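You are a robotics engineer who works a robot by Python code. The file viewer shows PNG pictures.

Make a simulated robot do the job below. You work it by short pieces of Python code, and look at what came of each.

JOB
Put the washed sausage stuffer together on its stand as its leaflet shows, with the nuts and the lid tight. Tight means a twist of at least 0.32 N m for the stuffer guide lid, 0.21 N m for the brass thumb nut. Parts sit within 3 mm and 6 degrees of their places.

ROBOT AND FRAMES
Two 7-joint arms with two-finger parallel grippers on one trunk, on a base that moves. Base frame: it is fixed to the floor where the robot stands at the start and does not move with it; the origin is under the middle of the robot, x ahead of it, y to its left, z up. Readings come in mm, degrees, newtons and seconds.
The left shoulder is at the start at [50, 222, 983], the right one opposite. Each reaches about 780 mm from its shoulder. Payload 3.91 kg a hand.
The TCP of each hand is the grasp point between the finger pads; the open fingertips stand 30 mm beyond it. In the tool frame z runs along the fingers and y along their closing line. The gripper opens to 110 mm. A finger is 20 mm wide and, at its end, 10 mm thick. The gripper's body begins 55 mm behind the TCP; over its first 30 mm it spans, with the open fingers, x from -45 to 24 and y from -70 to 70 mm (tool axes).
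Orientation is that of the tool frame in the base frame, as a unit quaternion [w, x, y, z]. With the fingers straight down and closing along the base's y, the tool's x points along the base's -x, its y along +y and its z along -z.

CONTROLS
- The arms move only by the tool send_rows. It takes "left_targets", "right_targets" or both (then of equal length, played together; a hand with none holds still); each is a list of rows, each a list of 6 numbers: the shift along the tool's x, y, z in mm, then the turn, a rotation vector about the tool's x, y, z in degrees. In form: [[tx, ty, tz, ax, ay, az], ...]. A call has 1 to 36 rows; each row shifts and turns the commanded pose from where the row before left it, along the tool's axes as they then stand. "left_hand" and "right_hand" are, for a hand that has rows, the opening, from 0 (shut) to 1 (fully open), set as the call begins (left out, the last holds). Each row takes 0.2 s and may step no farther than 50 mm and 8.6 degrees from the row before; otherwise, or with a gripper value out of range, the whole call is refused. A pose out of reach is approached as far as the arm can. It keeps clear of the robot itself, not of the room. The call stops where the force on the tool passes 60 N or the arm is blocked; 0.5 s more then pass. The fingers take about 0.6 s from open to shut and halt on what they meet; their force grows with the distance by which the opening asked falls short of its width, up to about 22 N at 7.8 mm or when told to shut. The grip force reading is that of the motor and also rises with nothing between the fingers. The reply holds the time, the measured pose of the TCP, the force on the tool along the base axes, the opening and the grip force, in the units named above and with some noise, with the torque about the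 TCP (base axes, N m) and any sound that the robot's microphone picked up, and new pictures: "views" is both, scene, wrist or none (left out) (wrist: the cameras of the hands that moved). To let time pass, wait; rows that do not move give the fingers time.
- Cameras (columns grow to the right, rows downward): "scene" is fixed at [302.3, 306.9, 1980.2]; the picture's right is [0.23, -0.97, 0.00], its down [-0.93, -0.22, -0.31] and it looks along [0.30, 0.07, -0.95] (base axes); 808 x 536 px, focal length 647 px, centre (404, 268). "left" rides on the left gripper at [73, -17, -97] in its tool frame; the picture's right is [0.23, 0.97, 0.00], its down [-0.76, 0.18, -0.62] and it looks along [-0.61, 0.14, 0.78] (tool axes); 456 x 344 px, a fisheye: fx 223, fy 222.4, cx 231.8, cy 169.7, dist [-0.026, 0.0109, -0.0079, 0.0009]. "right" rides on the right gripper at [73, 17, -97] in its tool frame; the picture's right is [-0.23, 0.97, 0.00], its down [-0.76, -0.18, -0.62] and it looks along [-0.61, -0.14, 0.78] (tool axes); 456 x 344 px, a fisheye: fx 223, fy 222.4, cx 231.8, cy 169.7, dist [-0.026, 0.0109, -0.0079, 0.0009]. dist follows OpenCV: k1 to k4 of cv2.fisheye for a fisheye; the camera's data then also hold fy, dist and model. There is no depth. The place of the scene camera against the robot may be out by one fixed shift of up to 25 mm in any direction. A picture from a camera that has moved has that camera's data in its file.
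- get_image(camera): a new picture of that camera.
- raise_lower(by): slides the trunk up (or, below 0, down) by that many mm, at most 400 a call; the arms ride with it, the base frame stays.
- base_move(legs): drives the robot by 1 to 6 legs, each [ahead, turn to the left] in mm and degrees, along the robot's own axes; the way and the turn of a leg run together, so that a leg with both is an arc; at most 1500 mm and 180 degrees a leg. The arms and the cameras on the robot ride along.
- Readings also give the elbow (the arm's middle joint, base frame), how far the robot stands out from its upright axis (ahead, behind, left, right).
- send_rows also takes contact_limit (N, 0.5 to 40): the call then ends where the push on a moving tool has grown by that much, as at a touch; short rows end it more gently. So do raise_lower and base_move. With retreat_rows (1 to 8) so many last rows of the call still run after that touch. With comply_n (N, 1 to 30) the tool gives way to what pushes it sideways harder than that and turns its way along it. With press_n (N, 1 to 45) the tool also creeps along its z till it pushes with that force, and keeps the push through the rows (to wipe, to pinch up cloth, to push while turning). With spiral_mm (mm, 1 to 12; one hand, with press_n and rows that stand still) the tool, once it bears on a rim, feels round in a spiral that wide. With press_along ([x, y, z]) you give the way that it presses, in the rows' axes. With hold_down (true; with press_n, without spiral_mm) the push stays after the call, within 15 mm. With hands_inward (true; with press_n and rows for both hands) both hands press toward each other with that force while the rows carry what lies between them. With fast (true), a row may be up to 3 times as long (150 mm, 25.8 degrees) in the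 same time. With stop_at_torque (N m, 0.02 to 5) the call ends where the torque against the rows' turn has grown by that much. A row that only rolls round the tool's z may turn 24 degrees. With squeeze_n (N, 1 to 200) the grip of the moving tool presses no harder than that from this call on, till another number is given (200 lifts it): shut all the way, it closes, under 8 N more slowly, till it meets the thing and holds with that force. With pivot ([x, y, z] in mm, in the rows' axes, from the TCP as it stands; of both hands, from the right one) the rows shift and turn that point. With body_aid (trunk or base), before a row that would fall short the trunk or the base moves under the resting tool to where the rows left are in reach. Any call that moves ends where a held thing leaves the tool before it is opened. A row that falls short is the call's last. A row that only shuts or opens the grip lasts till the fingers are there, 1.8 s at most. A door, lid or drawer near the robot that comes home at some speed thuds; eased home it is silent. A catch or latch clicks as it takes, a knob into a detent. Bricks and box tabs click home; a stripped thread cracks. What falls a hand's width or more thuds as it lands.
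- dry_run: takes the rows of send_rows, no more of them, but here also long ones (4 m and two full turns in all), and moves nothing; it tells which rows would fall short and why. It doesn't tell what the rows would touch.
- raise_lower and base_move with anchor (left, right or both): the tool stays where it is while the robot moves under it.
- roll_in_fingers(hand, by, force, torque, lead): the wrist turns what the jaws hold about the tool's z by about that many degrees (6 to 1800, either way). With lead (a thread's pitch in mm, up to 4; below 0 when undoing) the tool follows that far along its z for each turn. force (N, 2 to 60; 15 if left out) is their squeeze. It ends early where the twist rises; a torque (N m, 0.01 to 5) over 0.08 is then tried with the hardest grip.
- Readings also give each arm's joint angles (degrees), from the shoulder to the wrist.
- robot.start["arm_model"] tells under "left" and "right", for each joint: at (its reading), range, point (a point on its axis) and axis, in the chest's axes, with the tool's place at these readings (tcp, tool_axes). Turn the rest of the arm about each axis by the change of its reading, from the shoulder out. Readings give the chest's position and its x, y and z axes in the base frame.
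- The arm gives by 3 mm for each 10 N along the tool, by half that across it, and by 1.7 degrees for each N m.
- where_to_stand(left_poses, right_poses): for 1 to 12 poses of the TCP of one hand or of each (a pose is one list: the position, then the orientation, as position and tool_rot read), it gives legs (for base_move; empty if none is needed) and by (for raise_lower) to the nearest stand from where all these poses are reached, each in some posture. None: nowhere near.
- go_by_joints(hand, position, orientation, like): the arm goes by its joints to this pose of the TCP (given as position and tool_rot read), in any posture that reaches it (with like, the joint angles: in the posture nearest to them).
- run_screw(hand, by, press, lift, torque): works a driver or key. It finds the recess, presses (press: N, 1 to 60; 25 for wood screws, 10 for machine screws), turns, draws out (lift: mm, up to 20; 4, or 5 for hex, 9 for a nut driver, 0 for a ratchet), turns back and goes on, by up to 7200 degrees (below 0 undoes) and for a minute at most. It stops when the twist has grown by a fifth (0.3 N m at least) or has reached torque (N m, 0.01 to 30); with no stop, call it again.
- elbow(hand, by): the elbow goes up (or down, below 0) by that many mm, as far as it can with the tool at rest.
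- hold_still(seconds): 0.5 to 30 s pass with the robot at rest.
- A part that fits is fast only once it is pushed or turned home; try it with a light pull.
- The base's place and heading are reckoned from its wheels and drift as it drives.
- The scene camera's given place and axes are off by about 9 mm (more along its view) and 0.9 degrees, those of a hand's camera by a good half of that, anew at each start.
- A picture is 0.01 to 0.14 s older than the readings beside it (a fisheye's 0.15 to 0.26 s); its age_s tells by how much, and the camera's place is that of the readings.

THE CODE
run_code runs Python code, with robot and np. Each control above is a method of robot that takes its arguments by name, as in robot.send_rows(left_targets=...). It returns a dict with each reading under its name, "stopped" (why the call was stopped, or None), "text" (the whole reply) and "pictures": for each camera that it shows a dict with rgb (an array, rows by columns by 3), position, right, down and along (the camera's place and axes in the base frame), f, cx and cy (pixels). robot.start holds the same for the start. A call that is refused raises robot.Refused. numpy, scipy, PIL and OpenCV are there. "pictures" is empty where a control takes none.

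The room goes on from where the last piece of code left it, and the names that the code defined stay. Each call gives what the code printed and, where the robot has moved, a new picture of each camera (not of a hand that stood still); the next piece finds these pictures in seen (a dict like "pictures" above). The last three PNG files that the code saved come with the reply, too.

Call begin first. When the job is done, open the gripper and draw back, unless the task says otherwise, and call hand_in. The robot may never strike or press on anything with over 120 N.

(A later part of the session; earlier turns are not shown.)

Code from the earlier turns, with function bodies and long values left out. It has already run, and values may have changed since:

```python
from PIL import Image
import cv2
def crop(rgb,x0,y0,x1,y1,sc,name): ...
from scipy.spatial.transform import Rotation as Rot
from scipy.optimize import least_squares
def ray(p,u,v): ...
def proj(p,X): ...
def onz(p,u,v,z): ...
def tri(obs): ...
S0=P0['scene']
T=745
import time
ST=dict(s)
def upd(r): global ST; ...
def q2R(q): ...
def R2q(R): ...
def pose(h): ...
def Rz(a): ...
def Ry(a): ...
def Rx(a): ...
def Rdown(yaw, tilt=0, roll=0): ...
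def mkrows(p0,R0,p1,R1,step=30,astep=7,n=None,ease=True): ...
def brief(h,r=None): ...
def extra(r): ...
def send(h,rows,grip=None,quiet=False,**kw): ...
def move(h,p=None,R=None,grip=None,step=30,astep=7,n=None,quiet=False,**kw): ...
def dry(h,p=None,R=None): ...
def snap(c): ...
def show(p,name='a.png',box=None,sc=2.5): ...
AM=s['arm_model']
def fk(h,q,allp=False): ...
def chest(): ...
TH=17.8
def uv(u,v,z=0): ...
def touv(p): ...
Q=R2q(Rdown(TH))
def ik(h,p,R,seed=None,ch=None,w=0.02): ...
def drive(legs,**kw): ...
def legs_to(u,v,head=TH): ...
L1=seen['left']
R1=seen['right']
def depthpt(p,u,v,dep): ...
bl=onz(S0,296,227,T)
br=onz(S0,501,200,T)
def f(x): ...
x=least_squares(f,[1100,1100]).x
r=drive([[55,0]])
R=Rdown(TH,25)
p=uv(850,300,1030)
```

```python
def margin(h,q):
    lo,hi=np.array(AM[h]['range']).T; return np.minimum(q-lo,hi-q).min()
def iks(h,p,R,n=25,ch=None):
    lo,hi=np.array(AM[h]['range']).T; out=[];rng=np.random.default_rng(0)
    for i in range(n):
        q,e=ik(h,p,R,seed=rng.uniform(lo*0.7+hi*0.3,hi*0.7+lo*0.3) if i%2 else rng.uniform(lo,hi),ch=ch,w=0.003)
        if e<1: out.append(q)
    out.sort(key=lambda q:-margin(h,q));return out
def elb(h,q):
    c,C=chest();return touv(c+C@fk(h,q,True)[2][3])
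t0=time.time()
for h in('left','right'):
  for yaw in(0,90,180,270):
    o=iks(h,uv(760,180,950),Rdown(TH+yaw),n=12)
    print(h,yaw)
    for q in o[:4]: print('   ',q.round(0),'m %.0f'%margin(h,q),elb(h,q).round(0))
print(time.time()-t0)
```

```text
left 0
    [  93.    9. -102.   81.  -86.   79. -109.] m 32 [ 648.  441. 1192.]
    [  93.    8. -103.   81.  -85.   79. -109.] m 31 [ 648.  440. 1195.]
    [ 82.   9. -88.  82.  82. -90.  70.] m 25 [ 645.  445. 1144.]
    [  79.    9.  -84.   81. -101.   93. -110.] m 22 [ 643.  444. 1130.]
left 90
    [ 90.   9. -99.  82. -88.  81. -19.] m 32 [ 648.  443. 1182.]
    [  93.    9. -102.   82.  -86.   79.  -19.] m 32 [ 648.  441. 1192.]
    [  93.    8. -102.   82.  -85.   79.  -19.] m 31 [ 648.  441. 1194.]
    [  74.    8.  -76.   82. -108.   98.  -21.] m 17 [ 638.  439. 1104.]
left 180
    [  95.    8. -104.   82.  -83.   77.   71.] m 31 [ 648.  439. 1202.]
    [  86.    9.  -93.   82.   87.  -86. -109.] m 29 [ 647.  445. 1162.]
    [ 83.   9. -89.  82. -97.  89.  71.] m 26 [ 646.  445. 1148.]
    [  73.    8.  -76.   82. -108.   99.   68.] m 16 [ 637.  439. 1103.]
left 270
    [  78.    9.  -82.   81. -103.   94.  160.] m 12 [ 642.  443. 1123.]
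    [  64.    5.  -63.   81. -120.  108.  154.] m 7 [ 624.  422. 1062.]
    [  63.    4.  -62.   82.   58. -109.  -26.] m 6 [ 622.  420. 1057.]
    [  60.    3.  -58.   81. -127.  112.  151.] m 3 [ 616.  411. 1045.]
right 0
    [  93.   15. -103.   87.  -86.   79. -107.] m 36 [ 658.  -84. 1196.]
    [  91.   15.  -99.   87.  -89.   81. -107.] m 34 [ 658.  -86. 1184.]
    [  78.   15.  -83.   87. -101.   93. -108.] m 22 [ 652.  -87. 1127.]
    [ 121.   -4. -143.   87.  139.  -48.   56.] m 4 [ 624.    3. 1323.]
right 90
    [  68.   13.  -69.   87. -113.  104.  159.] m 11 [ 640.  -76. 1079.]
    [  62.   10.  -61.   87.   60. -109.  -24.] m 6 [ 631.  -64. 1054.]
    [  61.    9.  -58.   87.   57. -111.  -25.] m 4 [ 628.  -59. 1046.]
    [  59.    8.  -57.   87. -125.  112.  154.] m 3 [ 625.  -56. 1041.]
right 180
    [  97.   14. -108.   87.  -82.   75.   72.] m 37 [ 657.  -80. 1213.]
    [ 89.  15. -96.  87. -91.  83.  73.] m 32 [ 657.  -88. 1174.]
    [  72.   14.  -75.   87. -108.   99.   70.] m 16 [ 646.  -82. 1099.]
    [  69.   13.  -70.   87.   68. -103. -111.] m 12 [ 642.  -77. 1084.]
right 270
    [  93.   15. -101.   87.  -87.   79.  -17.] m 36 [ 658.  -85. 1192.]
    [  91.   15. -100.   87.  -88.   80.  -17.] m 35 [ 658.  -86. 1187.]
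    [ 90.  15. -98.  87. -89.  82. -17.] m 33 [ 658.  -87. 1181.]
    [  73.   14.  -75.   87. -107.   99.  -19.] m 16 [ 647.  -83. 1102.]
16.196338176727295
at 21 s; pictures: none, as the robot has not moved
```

```python
p=uv(640,420,1200);R=Rdown(TH)
q,e=ik('left',p,R,seed=[120,30,-115,105,-65,90,-115]);print(q,e,elb('left',q))
q0=np.array(ST['left_joint angles'])
c,C=chest()
for t in np.linspace(0,1,9):
    qq=q0+(q-q0)*t;a,b,ps=fk('left',qq,True);print(touv(c+C@a),touv(c+C@ps[3]),(Rz(-TH)@C@b)[:,2])
```

```text
[ 137.41   55.17 -104.33  113.32  -55.56  102.57 -122.95] 0.004053131255006495 [ 474.66  644.88 1316.33]
[ 598.7   452.59 1200.56] [ 367.43  625.31 1386.74] [ 0.  0. -1.]
[ 588.03  503.07 1208.02] [ 318.8   657.76 1342.9 ] [ 0.08 -0.14 -0.99]
[ 581.58  529.52 1198.08] [ 299.    682.67 1287.18] [ 0.14 -0.3  -0.95]
[ 586.68  530.64 1181.99] [ 309.59  698.98 1234.66] [ 0.14 -0.44 -0.89]
[ 600.83  510.67 1170.55] [ 344.76  706.01 1199.3 ] [ 0.1  -0.52 -0.85]
[ 616.56  478.5  1168.22] [ 392.79  703.59 1190.53] [ 0.02 -0.53 -0.85]
[ 628.28  445.58 1173.38] [ 439.09  692.03 1211.  ] [-0.04 -0.43 -0.9 ]
[ 635.43  423.26 1183.45] [ 469.75  672.09 1256.31] [-0.05 -0.25 -0.97]
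[ 639.99  419.99 1200.04] [ 474.66  644.88 1316.33] [-0. -0. -1.]
at 21 s; pictures: none, as the robot has not moved
```

```python
def gbj(h,p,R,like=None):
    kw={} if like is None else dict(like=[float(x) for x in like])
    r=upd(robot.go_by_joints(hand=h,position=[float(x) for x in p],orientation=R2q(R),**kw));extra(r);brief(h,r);print(ST[h+'_joint angles']);return r
def brief(h,r=None):
    r=r or ST
    p,R=pose(h);R=Rz(-TH)@R
    yaw=np.degrees(np.arctan2(-R[0,1],R[1,1]))
    print(h,'uvz',touv(p),'zax',R[:,2].round(3).tolist(),'yaw %.1f'%yaw,'Fuv',touv(ST[h+'_ft_force']),'M',touv(ST[h+'_moment']),'w',ST[h+'_grip_width'],'gf',ST[h+'_gripper_force'],'stop:',r.get('stopped'))
def RT(yaw=0,tilt=0,roll=0): return Rdown(TH+yaw,tilt,roll)
gbj('left',p,R,q)
dry('left',uv(850,300,1060),RT(0,25))
```

```text
left uvz [ 640.78  419.71 1198.7 ] zax [-0.002, 0.0, -1.0] yaw -0.2 Fuv [-0.22 -0.03 -0.3 ] M [0.03 0.   0.01] w 110.0 gf 0.0 stop: None
[133.0, 55.7, -99.3, 113.4, -57.0, 104.5, -121.7]
every row is in reach
at 25 s; pictures: scene, left
```

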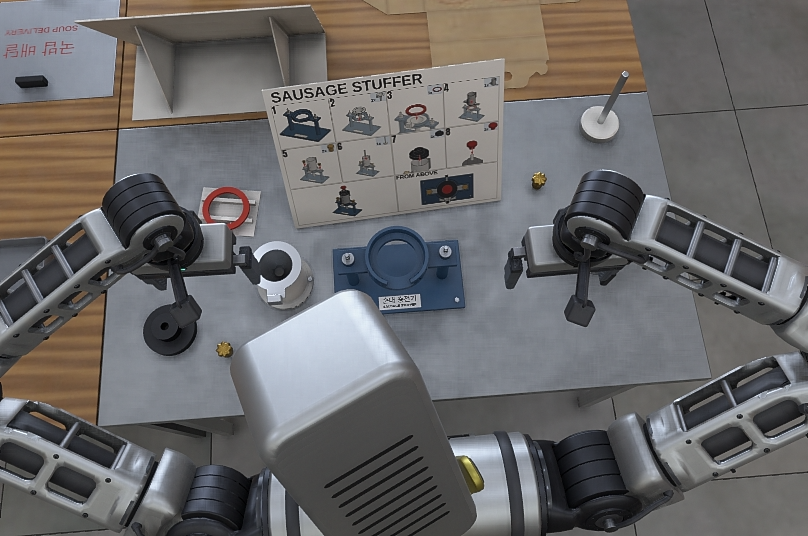

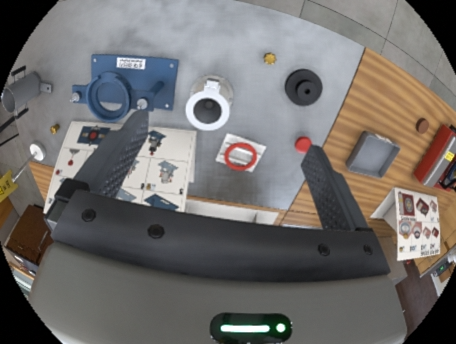

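```python
def virt(p,target,fov=40,size=800,up=(0,0,1),name=None):
    o=np.array(p['position']);a=np.array(target)-o;a/=np.linalg.norm(a)
    up=np.array(up,float);rt=np.cross(a,up);rt/=np.linalg.norm(rt);dn=np.cross(a,rt)
    W,H=(size,size) if np.isscalar(size) else size
    f=W/2/np.tan(np.radians(fov/2))
    xs,ys=np.meshgrid(np.arange(W)-W/2,np.arange(H)-H/2)
    D=a*f+xs[...,None]*rt+ys[...,None]*dn
    m=proj(p,o+D.reshape(-1,3)).reshape(H,W,2).astype(np.float32)
    im=cv2.remap(p['rgb'],m[...,0],m[...,1],cv2.INTER_CUBIC)
    v=dict(rgb=im,position=o,right=rt,down=dn,along=a,f=f,cx=W/2,cy=H/2)
    if name: Image.fromarray(im).save(name)
    return v
def snapn(c,n=3):
    ps=[snap(c) for i in range(n)]
    p=dict(ps[-1]);p['rgb']=np.mean([x['rgb'].astype(float) for x in ps],0).round().astype(np.uint8)
    for k in('position','right','down','along'): p[k]=np.mean([x[k] for x in ps],0)
    return p
UF=uv(1,0,0)
move('left',uv(860,300,1080),RT(0,35))
move('left',uv(910,300,1000),RT(0,35))
A1=snapn('left');virt(A1,uv(985,270,905),75,(1200,1000),name='a.png')
move('left',uv(915,130,1000),RT(0,35))
A2=snapn('left');virt(A2,uv(995,80,905),75,(1200,1000),name='b.png');
```

```text
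| left joints allow a turn about the tool's z of: [60.0, -290.0]
left uvz [ 860.96  302.07 1082.3 ] zax [0.577, 0.004, -0.817] yaw 0.4 Fuv [-0.39  0.75  0.5 ] M [-0.02 -0.05 -0.01] w 110.0 gf 0.1 stop: None
  | left joints allow a turn about the tool's z of: [60.0, -320.0]
left uvz [ 906.82  298.06 1001.2 ] zax [0.571, -0.004, -0.821] yaw -0.2 Fuv [-0.49 -1.21  0.2 ] M [-0.03 -0.01 -0.01] w 110.0 gf 0.0 stop: None
  | left joints allow a turn about the tool's z of: [60.0, -300.0]
left uvz [916.81 130.59 997.2 ] zax [0.571, -0.004, -0.821] yaw -0.2 Fuv [0.12 0.38 0.4 ] M [-0.02  0.01  0.  ] w 110.0 gf 0.0 stop: None
at 32 s; pictures: scene, left, a.png, b.png
```

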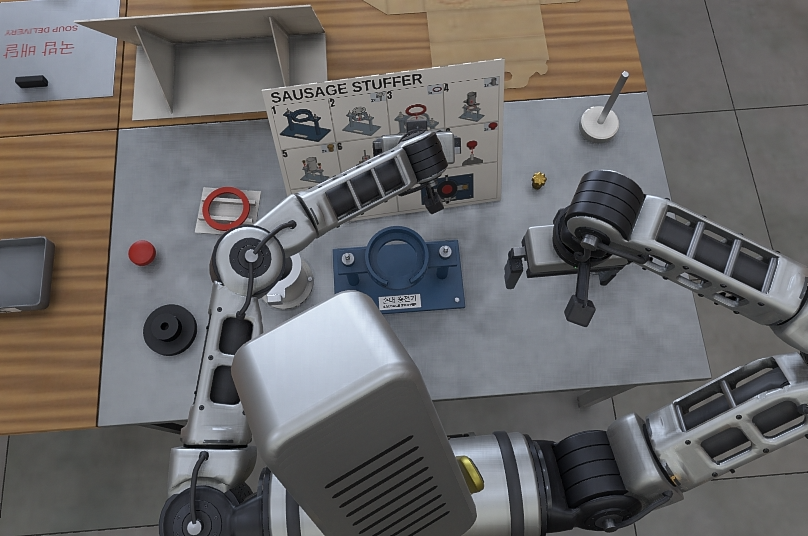

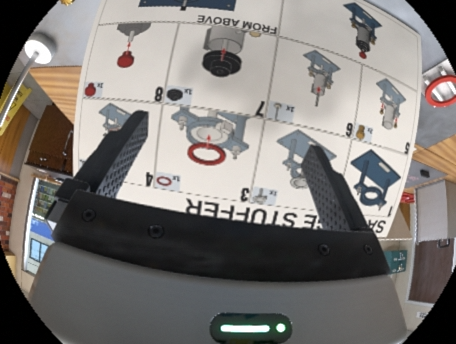

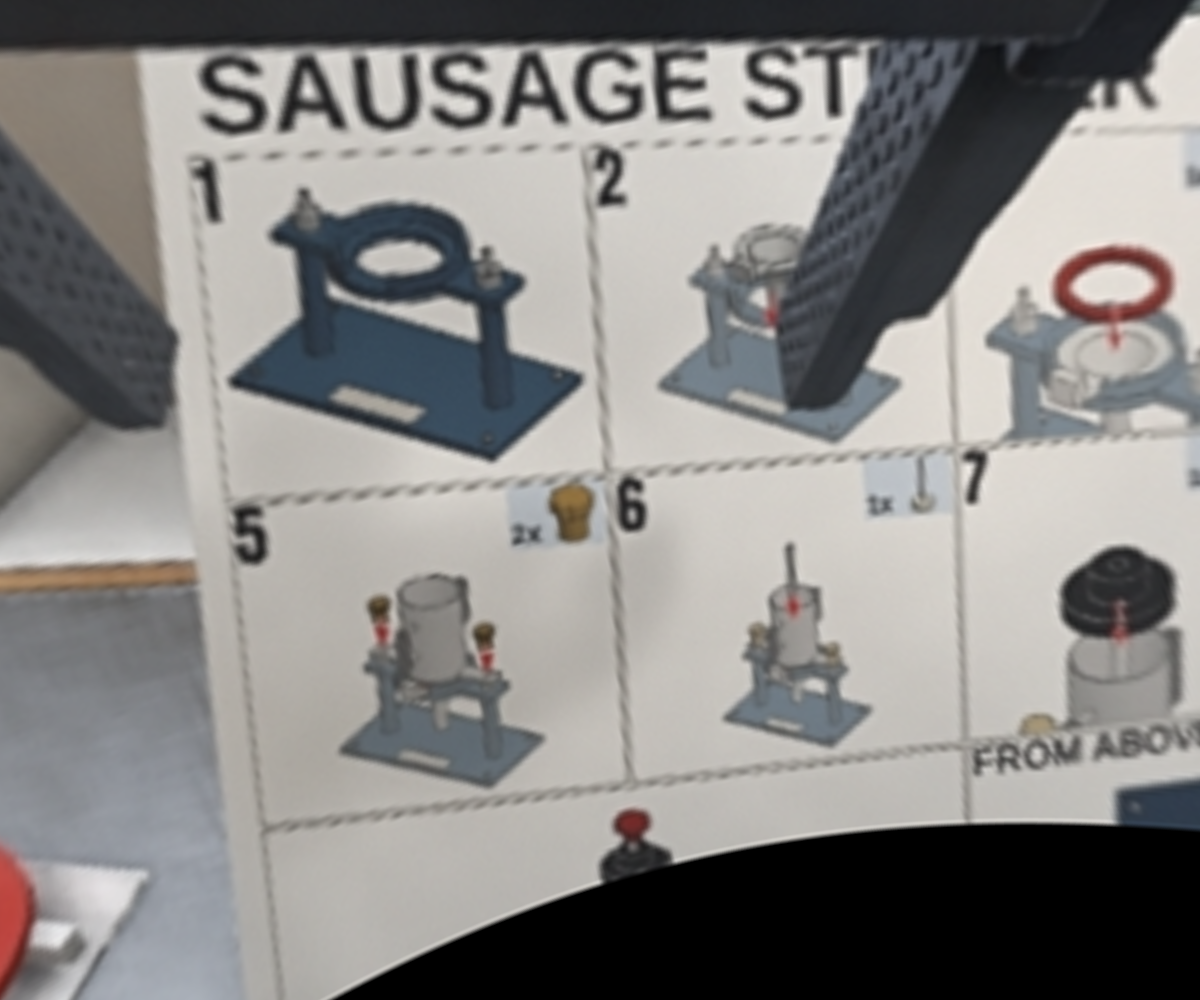

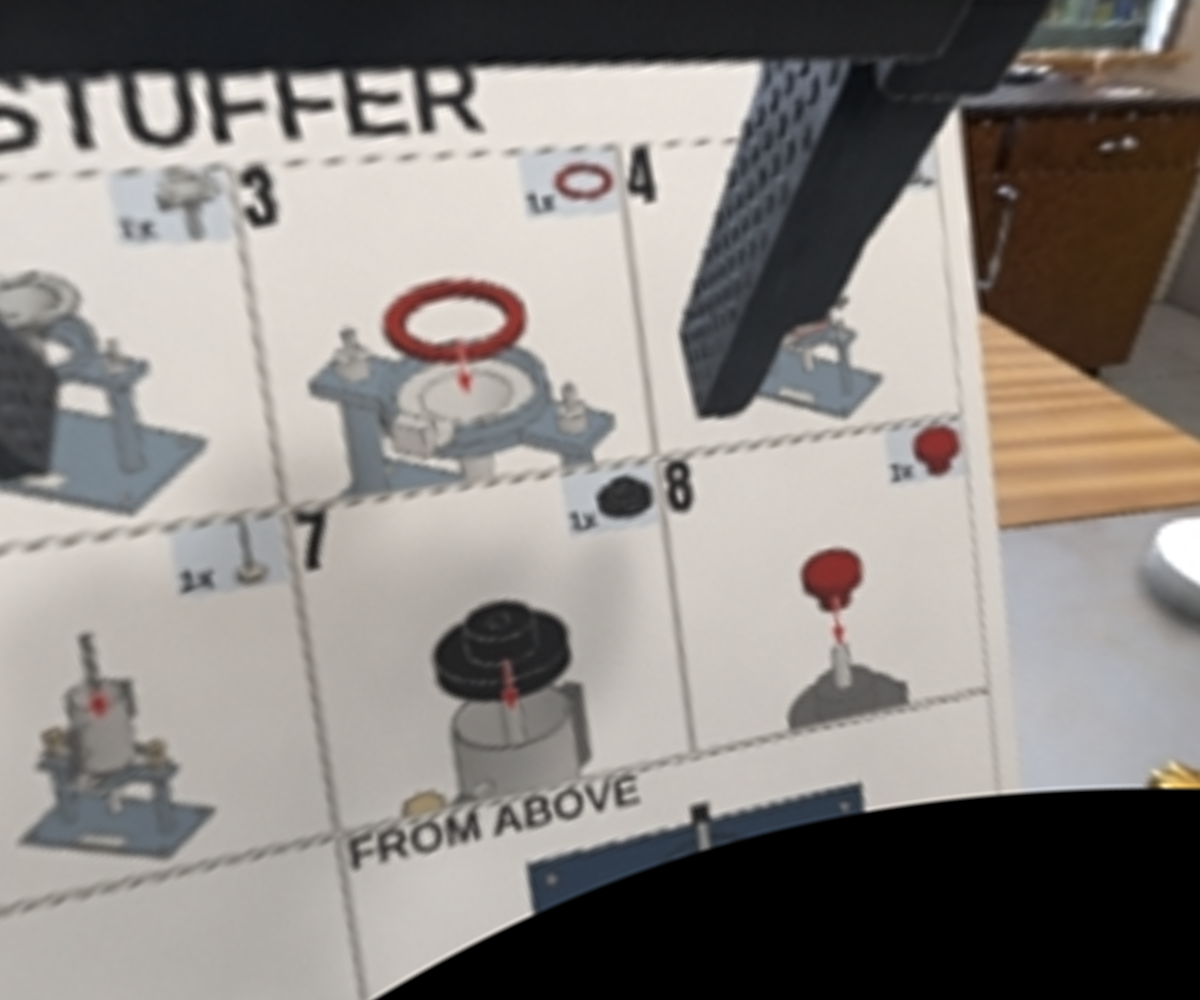

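```python
move('left',uv(915,50,1000),RT(0,30))
A3=snapn('left');virt(A3,uv(1020,30,950),45,(900,800),name='a.png')
move('left',uv(870,130,970),RT(0,5))
A4=snapn('left');virt(A4,uv(930,170,800),85,(1400,700),name='b.png');
move('left',uv(765,195,980),RT(0,0))
A5=snapn('left');show(A5,'c.png')
```

```text
| left hand out of reach, approached as far as the arm can: row 4 (row 4: joint 2 at its end (1 is at the shoulder); short by 9.0 mm and 1.0 degrees)
  | left joints allow a turn about the tool's z of: [50.0, -290.0]
left uvz [915.2   67.35 997.5 ] zax [0.519, 0.002, -0.855] yaw 0.2 Fuv [-0.93  0.72 -1.4 ] M [ 0.01 -0.11 -0.02] w 110.0 gf 0.2 stop: None
  | left joints allow a turn about the tool's z of: [30.0, -310.0]
left uvz [868.77 130.47 973.4 ] zax [0.091, -0.002, -0.996] yaw -0.3 Fuv [ 0.61 -0.72 -0.3 ] M [0.08 0.02 0.02] w 110.0 gf 0.2 stop: None
  | left joints allow a turn about the tool's z of: [60.0, -290.0]
left uvz [766.08 194.   979.3 ] zax [0.004, -0.001, -1.0] yaw 0.1 Fuv [0.53 0.67 0.8 ] M [0.01 0.04 0.01] w 110.0 gf 0.0 stop: None
at 39 s; pictures: scene, left, a.png, b.png, c.png
```

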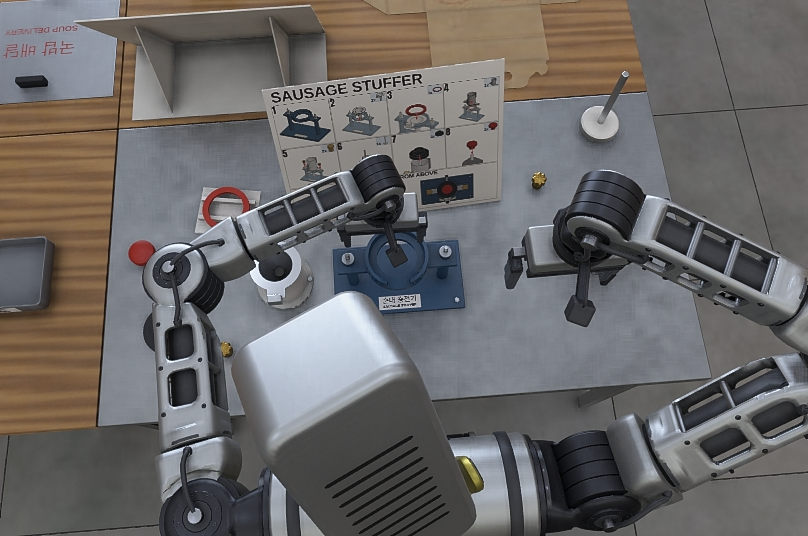

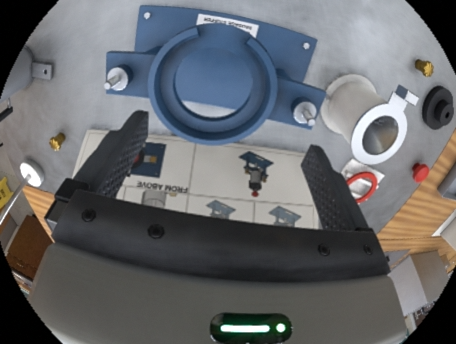

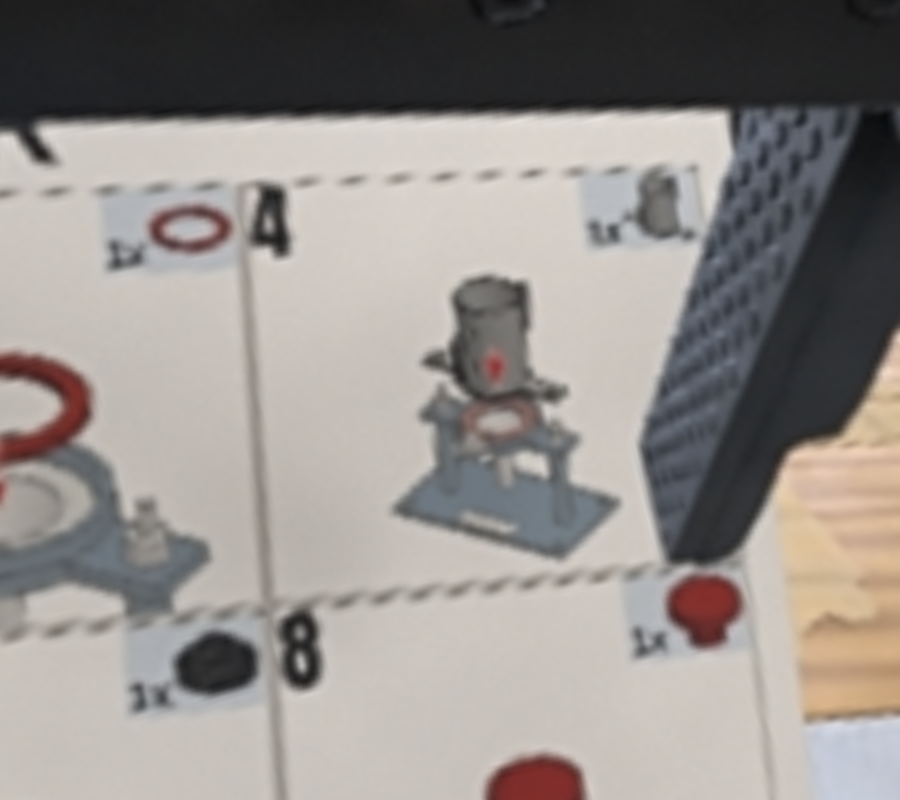

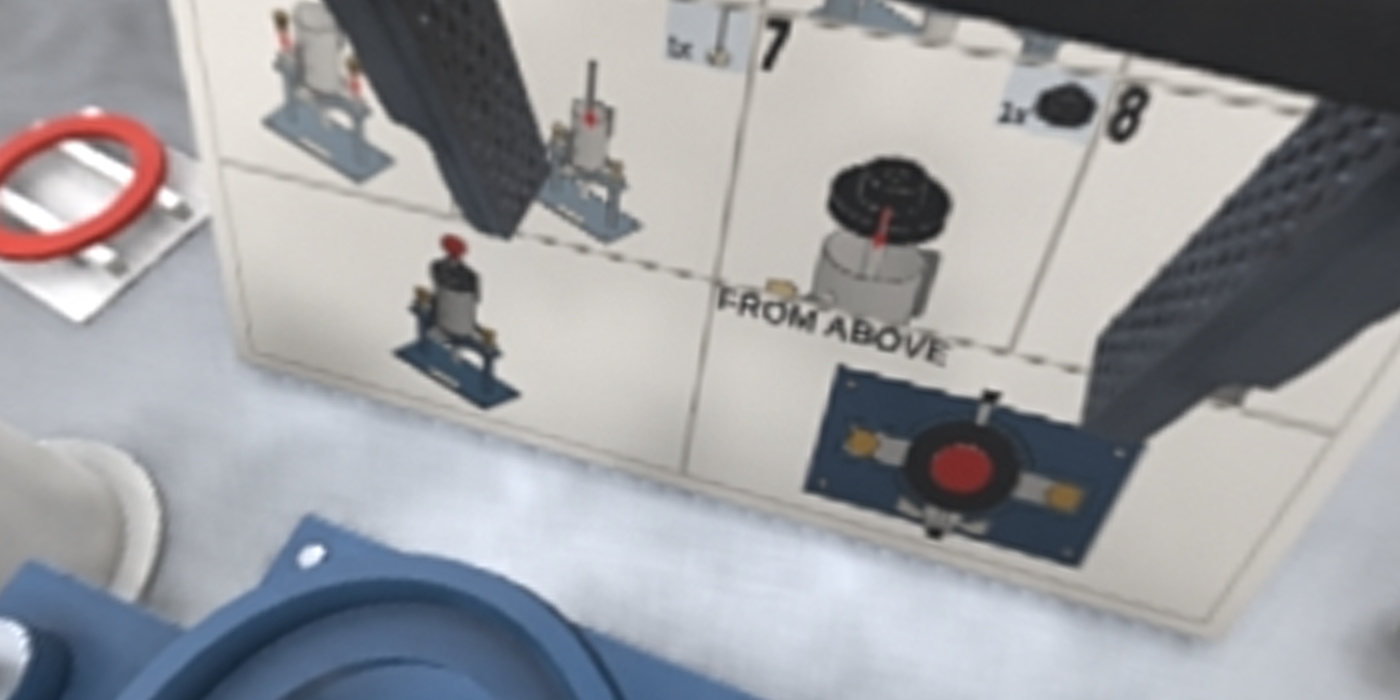

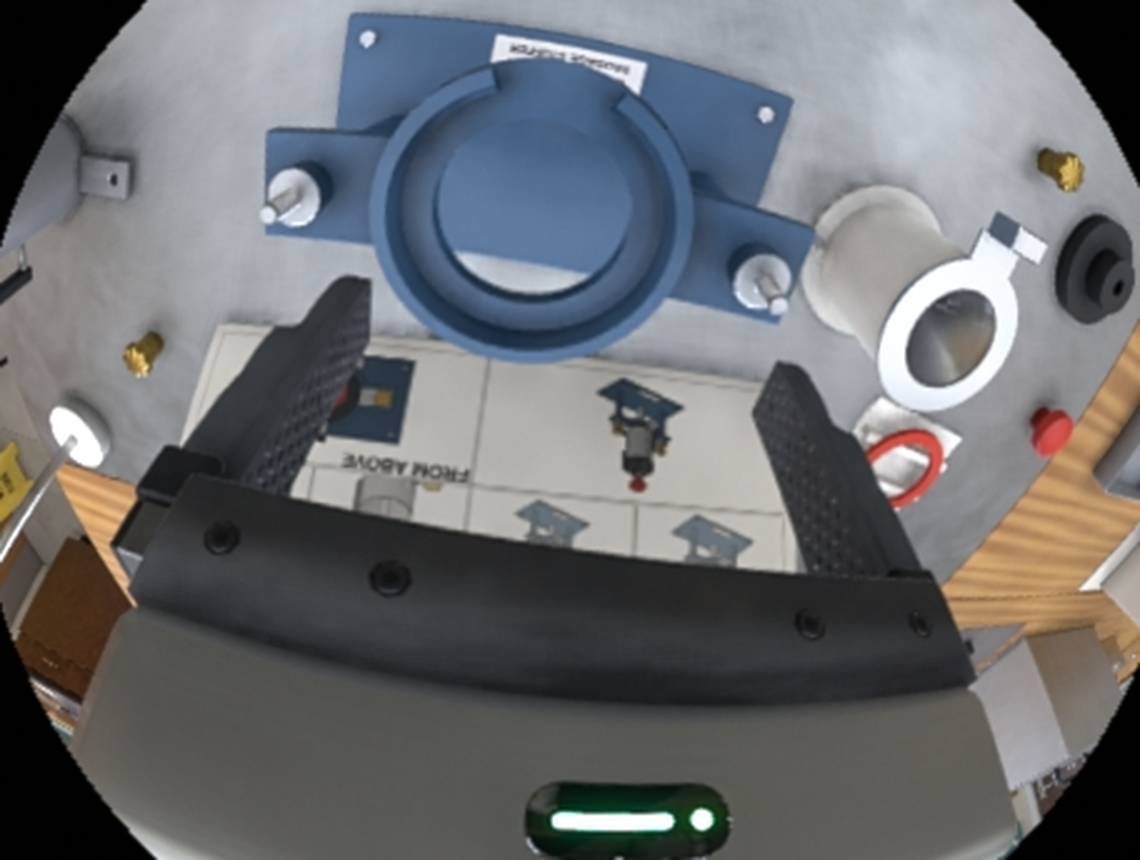

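```python
VL=[A5]
for (u,v,z,yaw,tilt) in [(790,195,985,-40,0),(790,160,1060,0,0),(770,170,985,45,0),(760,160,985,90,0),(740,170,1000,135,0),(730,180,985,180,0),(740,200,1050,200,0)]:
    r=move('left',uv(u,v,z),RT(yaw,tilt),quiet=True);brief('left',r)
    robot.hold_still(seconds=0.5)
    VL.append(snapn('left'))
def sheet(ims,name,cols=3,sc=1):
    h,w=ims[0].shape[:2];rows=-(-len(ims)//cols);o=np.zeros((rows*h,cols*w,3),np.uint8)
    for i,im in enumerate(ims): o[i//cols*h:(i//cols+1)*h,i%cols*w:(i%cols+1)*w]=im
    Image.fromarray(o).resize((int(o.shape[1]*sc),int(o.shape[0]*sc)),Image.LANCZOS).save(name)
sheet([p['rgb'][:260] for p in VL],'a.png',3,1.1)
def ortho(p,uc,vc,z,half=150,res=0.4,name=None,grid=0):
    hu,hv=(half,half) if np.isscalar(half) else half
    H=int(2*hu/res);W=int(2*hv/res)
    cols,rows=np.meshgrid(np.arange(W),np.arange(H))
    U=uc+hu-rows*res;V=vc+hv-cols*res
    X=np.stack([U,V,np.full_like(U,z)],-1).reshape(-1,3)@Rz(TH).T
    m=proj(p,X).reshape(H,W,2).astype(np.float32)
    im=cv2.remap(p['rgb'],m[...,0],m[...,1],cv2.INTER_CUBIC)
    if grid:
        im=im.copy();ov=im.copy()
        for g in np.arange(np.ceil((uc-hu)/grid)*grid,uc+hu,grid):
            y=int(round((uc+hu-g)/res));cv2.line(ov,(0,y),(W,y),(0,255,0),1);cv2.putText(im,'%d'%g,(2,y-2),0,0.4,(255,255,0),1);cv2.putText(ov,'%d'%g,(2,y-2),0,0.4,(255,255,0),1)
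        for g in np.arange(np.ceil((vc-hv)/grid)*grid,vc+hv,grid):
            x=int(round((vc+hv-g)/res));cv2.line(ov,(x,0),(x,H),(0,255,0),1);cv2.putText(im,'%d'%g,(x+2,12),0,0.4,(255,255,0),1);cv2.putText(ov,'%d'%g,(x+2,12),0,0.4,(255,255,0),1)
        im=(0.7*im+0.3*ov).astype(np.uint8)
    if name: Image.fromarray(im).save(name)
    return im
sheet([ortho(p,760,180,765,(110,160),0.65,grid=50) for p in VL],'b.png',3)
```

```text
left uvz [790.48 195.41 984.3 ] zax [-0.004, 0.0, -1.0] yaw -39.9 Fuv [-0.03 -0.1   0.4 ] M [-0.03  0.02  0.01] w 110.0 gf 0.0 stop: None
left uvz [ 788.44  159.3  1060.4 ] zax [-0.004, -0.001, -1.0] yaw -0.1 Fuv [-0.06 -0.19 -0.4 ] M [ 0.01 -0.01  0.01] w 110.0 gf 0.1 stop: None
left uvz [771.93 170.69 985.4 ] zax [0.001, 0.002, -1.0] yaw 45.1 Fuv [0.4  0.61 0.  ] M [ 0.   -0.02  0.05] w 110.0 gf 0.1 stop: None
left uvz [759.45 161.26 983.4 ] zax [0.0, 0.0, -1.0] yaw 89.9 Fuv [ 0.1  -0.66  0.1 ] M [-0.03  0.02  0.02] w 110.0 gf 0.1 stop: None
left uvz [ 738.27  169.53 1001.4 ] zax [0.005, 0.001, -1.0] yaw 135.2 Fuv [1.17 0.04 0.8 ] M [ 0.   -0.02  0.01] w 110.0 gf 0.1 stop: None
left uvz [729.92 181.14 984.3 ] zax [-0.002, -0.002, -1.0] yaw 179.6 Fuv [0.75 0.39 0.5 ] M [-0.02 -0.02  0.02] w 110.0 gf 0.0 stop: None
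left uvz [ 741.25  199.77 1050.8 ] zax [-0.002, -0.0, -1.0] yaw -159.7 Fuv [ 0.42 -0.66  1.3 ] M [-0.    0.02 -0.02] w 110.0 gf 0.1 stop: None
at 56 s; pictures: scene, left, a.png, b.png
```

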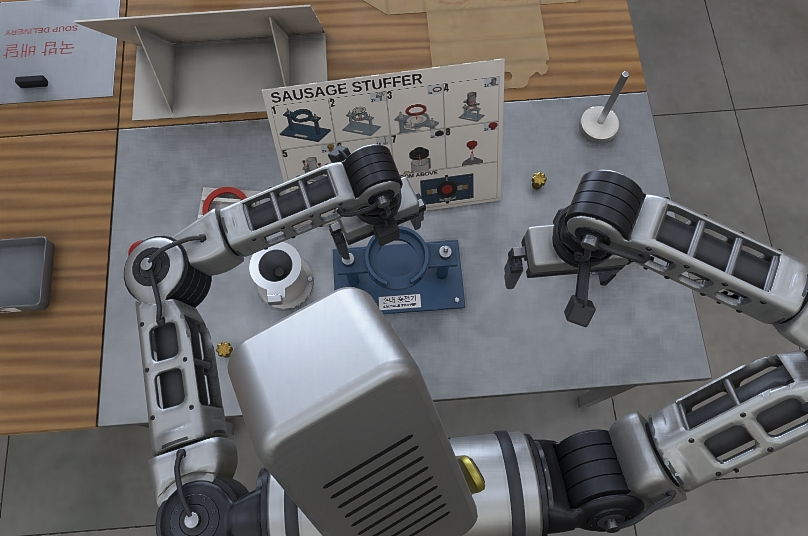

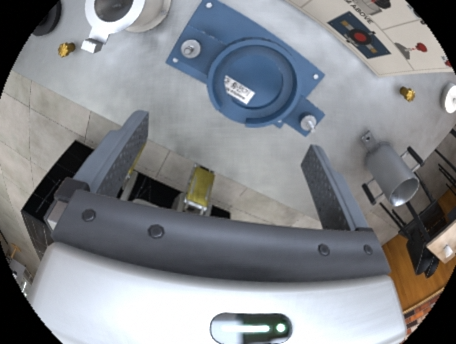

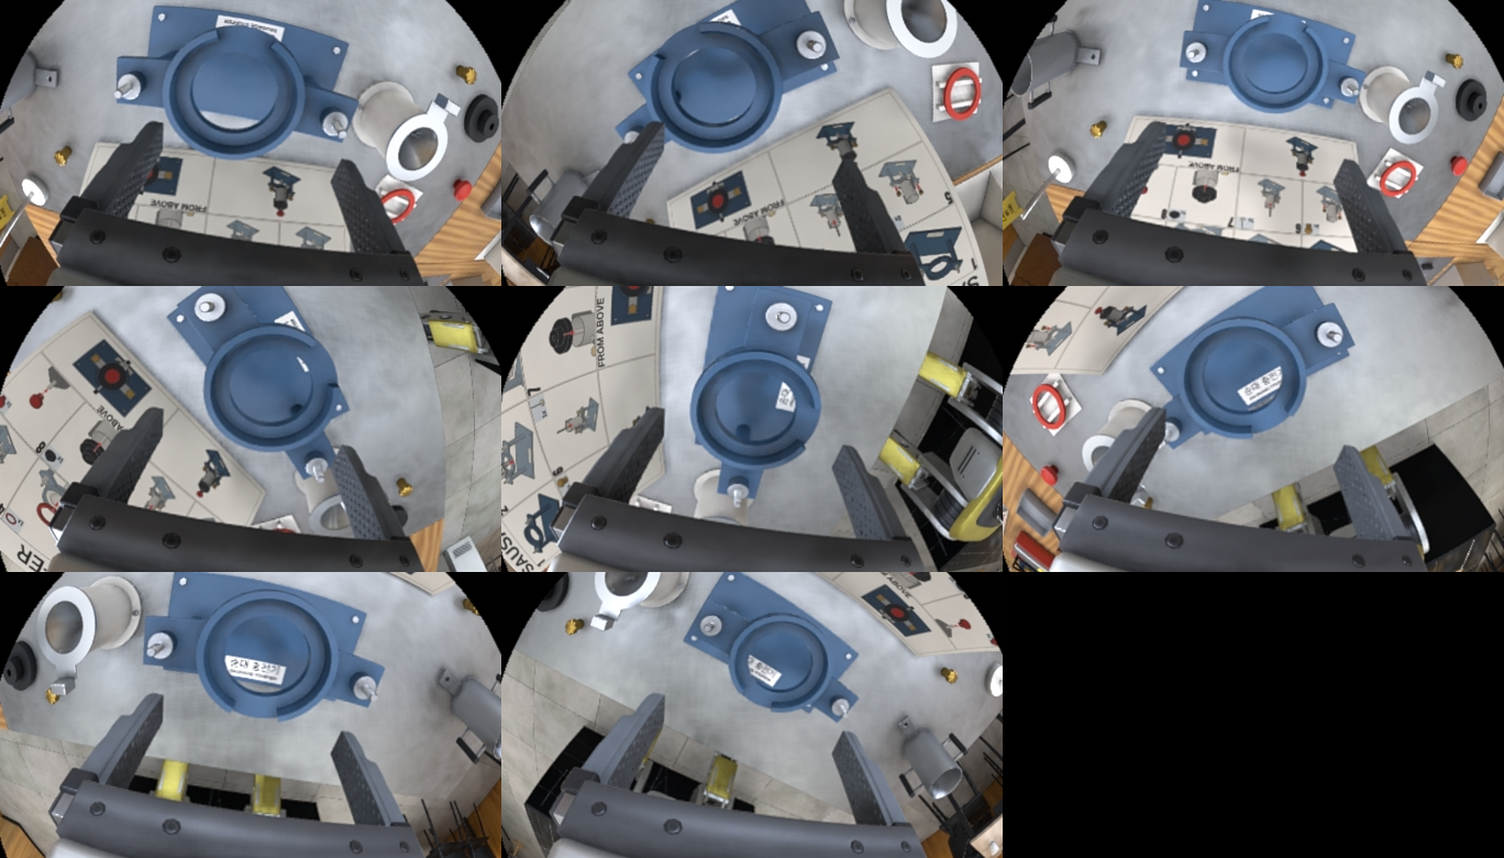

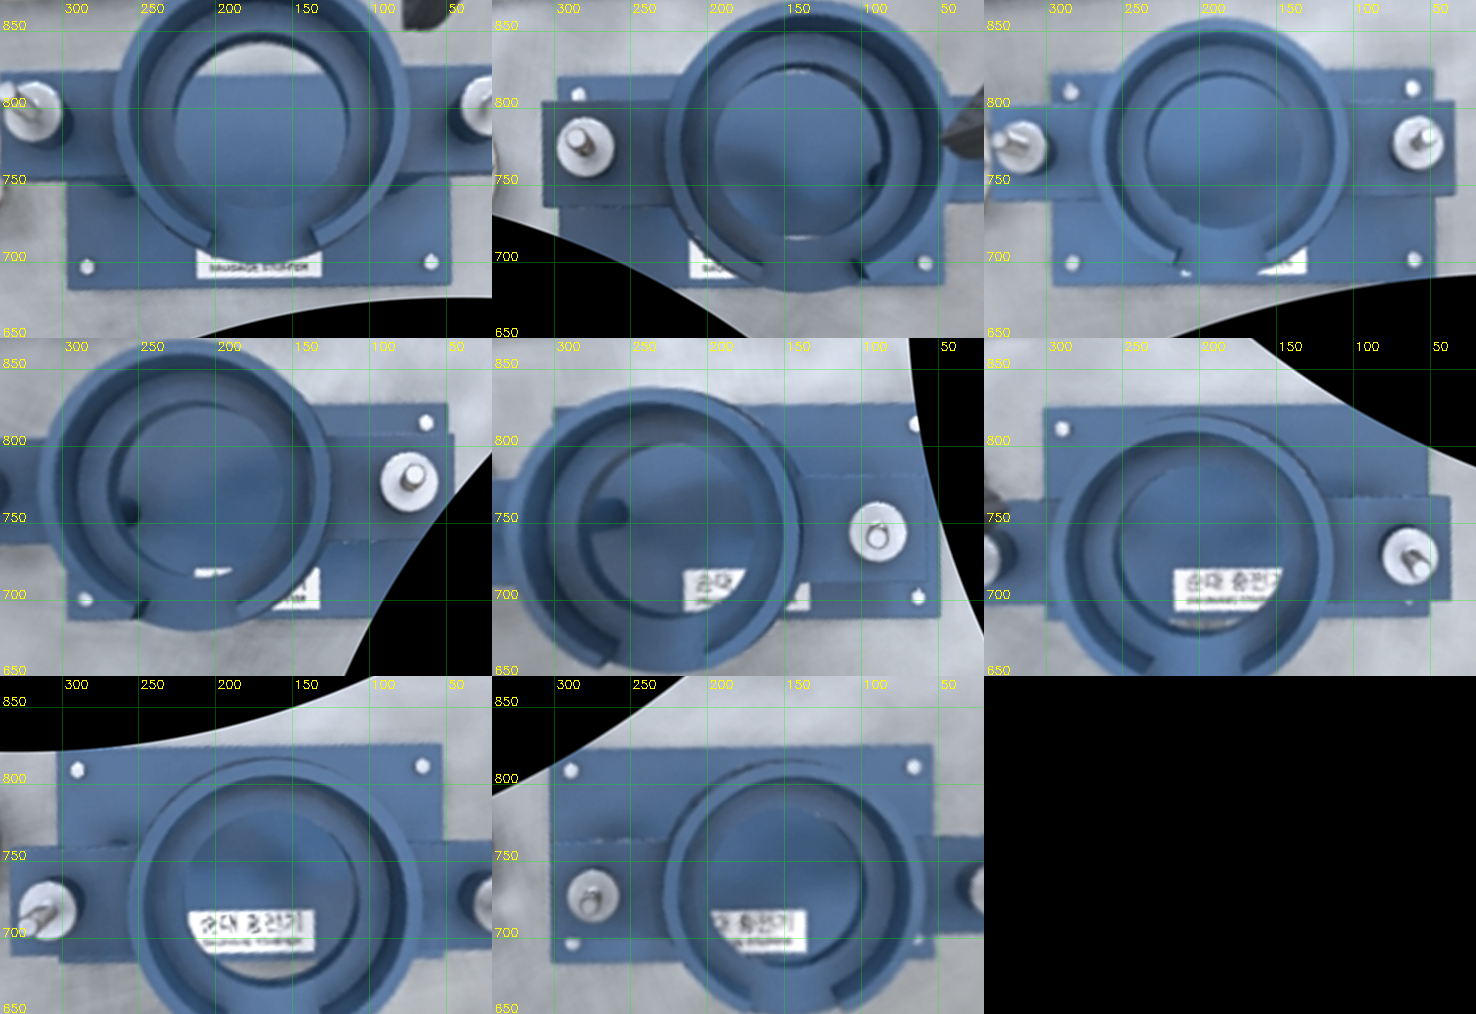

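```python
man={0:dict(FL=(87,267),FR=(431,262),sL=(33,111)),1:dict(BL=(578,95),FR=(925,263),sL=(585,146),tL=(575,136)),
2:dict(BL=(1071,92),BR=(1412,88),FL=(1072,263),FR=(1414,259),sL=(1021,147),sR=(1418,142),tR=(1428,138),tL=(997,143)),
3:dict(BR=(426,423),FL=(86,599),sR=(409,481),tR=(414,475)),4:dict(FR=(918,597),sR=(877,531),tR=(877,537)),
5:dict(BL=(1062,429),sR=(1410,555),tR=(1419,568)),6:dict(BL=(77,770),BR=(422,766),sL=(47,910),tL=(29,925)),
7:dict(BL=(570,770),BR=(913,767),FL=(572,943),sL=(592,895),tL=(590,905))}
def blob(p,u,v,z,half=9):
    for it in range(2):
        im=ortho(p,u,v,z,half,0.25)[...,0].astype(float)
        t=(np.median(im)+im.max())/2;w=np.clip(im-t,0,(im.max()-t)*0.3)
        ys,xs=np.mgrid[:im.shape[0],:im.shape[1]]
        u,v=u+half-0.25*(w*ys).sum()/w.sum(),v+half-0.25*(w*xs).sum()/w.sum()
    return u,v
OBS=[]
for i,d in man.items():
    for k,(x,y) in d.items():
        u=870-(y-338*(i//3))*.65;v=340-(x-492*(i%3))*.65
        if k[0] in 'FB': u,v=blob(VL[i],u,v,765)
        OBS.append((i,k,proj(VL[i],uv(u,v,765))))
def corr(p,d):
    M=np.array([p['right'],p['down'],p['along']]).T
    U_,_,Vt=np.linalg.svd(M);M=U_@Vt
    q=dict(p);q['position']=np.array(p['position'])+M@d[:3];M2=M@Rot.from_rotvec(np.radians(d[3:6])).as_matrix()
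    q['right'],q['down'],q['along']=M2.T;return q
def bundle(V,OBS,d0=np.zeros(6),prior=(4,0.5),sig=0.4):
    ks=sorted(set(k for _,k,_ in OBS))
    X0=[tri([(V[i],*px) for i,kk,px in OBS if kk==k])[0] for k in ks]
    def f(x):
        Vc=[corr(p,x[:6]) for p in V];X=x[6:].reshape(-1,3)
        return np.r_[np.concatenate([(proj(Vc[i],X[ks.index(k)])-px)/sig for i,k,px in OBS]),x[:3]/prior[0],x[3:6]/prior[1]]
    r=least_squares(f,np.r_[d0,np.ravel(X0)],loss='soft_l1')
    cov=np.linalg.inv(r.jac.T@r.jac)
    print('delta',r.x[:6],'sd',np.sqrt(np.diag(cov))[:6],'rms px',sig*np.sqrt(np.mean(r.fun[:-6]**2)))
    X=dict(zip(ks,r.x[6:].reshape(-1,3)))
    for j,k in enumerate(ks): print(k,touv(X[k]),np.sqrt(np.diag(cov))[6+3*j:9+3*j])
    return r.x[:6],X,r
dL,XS,rr=bundle(VL,OBS)
```

```text
delta [ 1.07  0.15 -0.31 -0.11 -0.06  0.6 ] sd [0.45 2.59 3.16 0.16 0.21 0.3 ] rms px 0.351436070555431
BL [810.39 285.39 768.64] [0.79 0.96 4.97]
BR [810.62  65.55 772.51] [0.97 0.93 4.84]
FL [699.11 285.66 768.47] [1.   1.1  4.96]
FR [699.37  64.19 769.03] [0.92 0.98 4.65]
sL [754.78 260.64 897.34] [0.56 0.61 4.4 ]
sR [755.97  89.27 899.08] [0.5  0.52 4.37]
tL [754.9  260.35 917.76] [0.5  0.57 4.33]
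tR [755.39  89.21 916.03] [0.49 0.56 4.38]
at 56 s; pictures: none, as the robot has not moved
```

```python
def look(h,u,v,z,yaw,tilt,roll=0,**kw):
    r=move(h,uv(u,v,z),RT(yaw,tilt,roll),quiet=True,**kw);brief(h,r)
    for l in r['text'].split('\n'):
        if 'reach' in l: print('   !!',l)
    robot.hold_still(seconds=0.5)
    return snapn(h)
move('left',uv(730,220,1050),RT(90),quiet=True)
move('left',uv(730,220,1050),RT(0),quiet=True)
VL.append(look('left',730,190,1000,0,25))
VL.append(look('left',770,190,990,-50,25))
move('left',uv(730,300,1000),RT(0,10),quiet=True)
N=[look('left',740,410,980,0,20),look('left',760,410,975,0,0),look('left',730,400,975,60,20)]
print(ST['left_joint angles'],touv(ST['left_elbow']))
sheet([p['rgb'][:260] for p in VL[-2:]+N],'a.png',2,1.6)
```

```text
left uvz [ 728.86  190.62 1000.2 ] zax [0.425, 0.001, -0.905] yaw 0.1 Fuv [-0.28 -0.22 -0.2 ] M [-0.02 -0.02  0.01] w 110.0 gf 0.1 stop: None
left uvz [771.36 191.15 989.4 ] zax [0.277, -0.32, -0.906] yaw -49.5 Fuv [-0.    0.32 -1.2 ] M [ 0.01  0.02 -0.01] w 110.0 gf 0.1 stop: None
left uvz [739.59 409.51 981.4 ] zax [0.344, 0.003, -0.939] yaw -0.2 Fuv [0.12 0.7  0.4 ] M [ 0.01 -0.   -0.02] w 110.0 gf 0.0 stop: None
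left uvz [759.55 408.88 973.6 ] zax [-0.005, -0.007, -1.0] yaw 0.1 Fuv [ 0.88  0.14 -0.1 ] M [ 0.01 -0.03  0.03] w 110.0 gf 0.0 stop: None
left uvz [731.7  399.34 975.7 ] zax [0.177, 0.295, -0.939] yaw 60.2 Fuv [-1.12  0.78  0.7 ] M [-0.02  0.01 -0.01] w 110.0 gf 0.1 stop: None
[89.0, 43.7, -94.4, 114.1, -108.7, 98.0, -51.2] [ 575.45  607.47 1176.5 ]
at 78 s; pictures: scene, left, a.png
```

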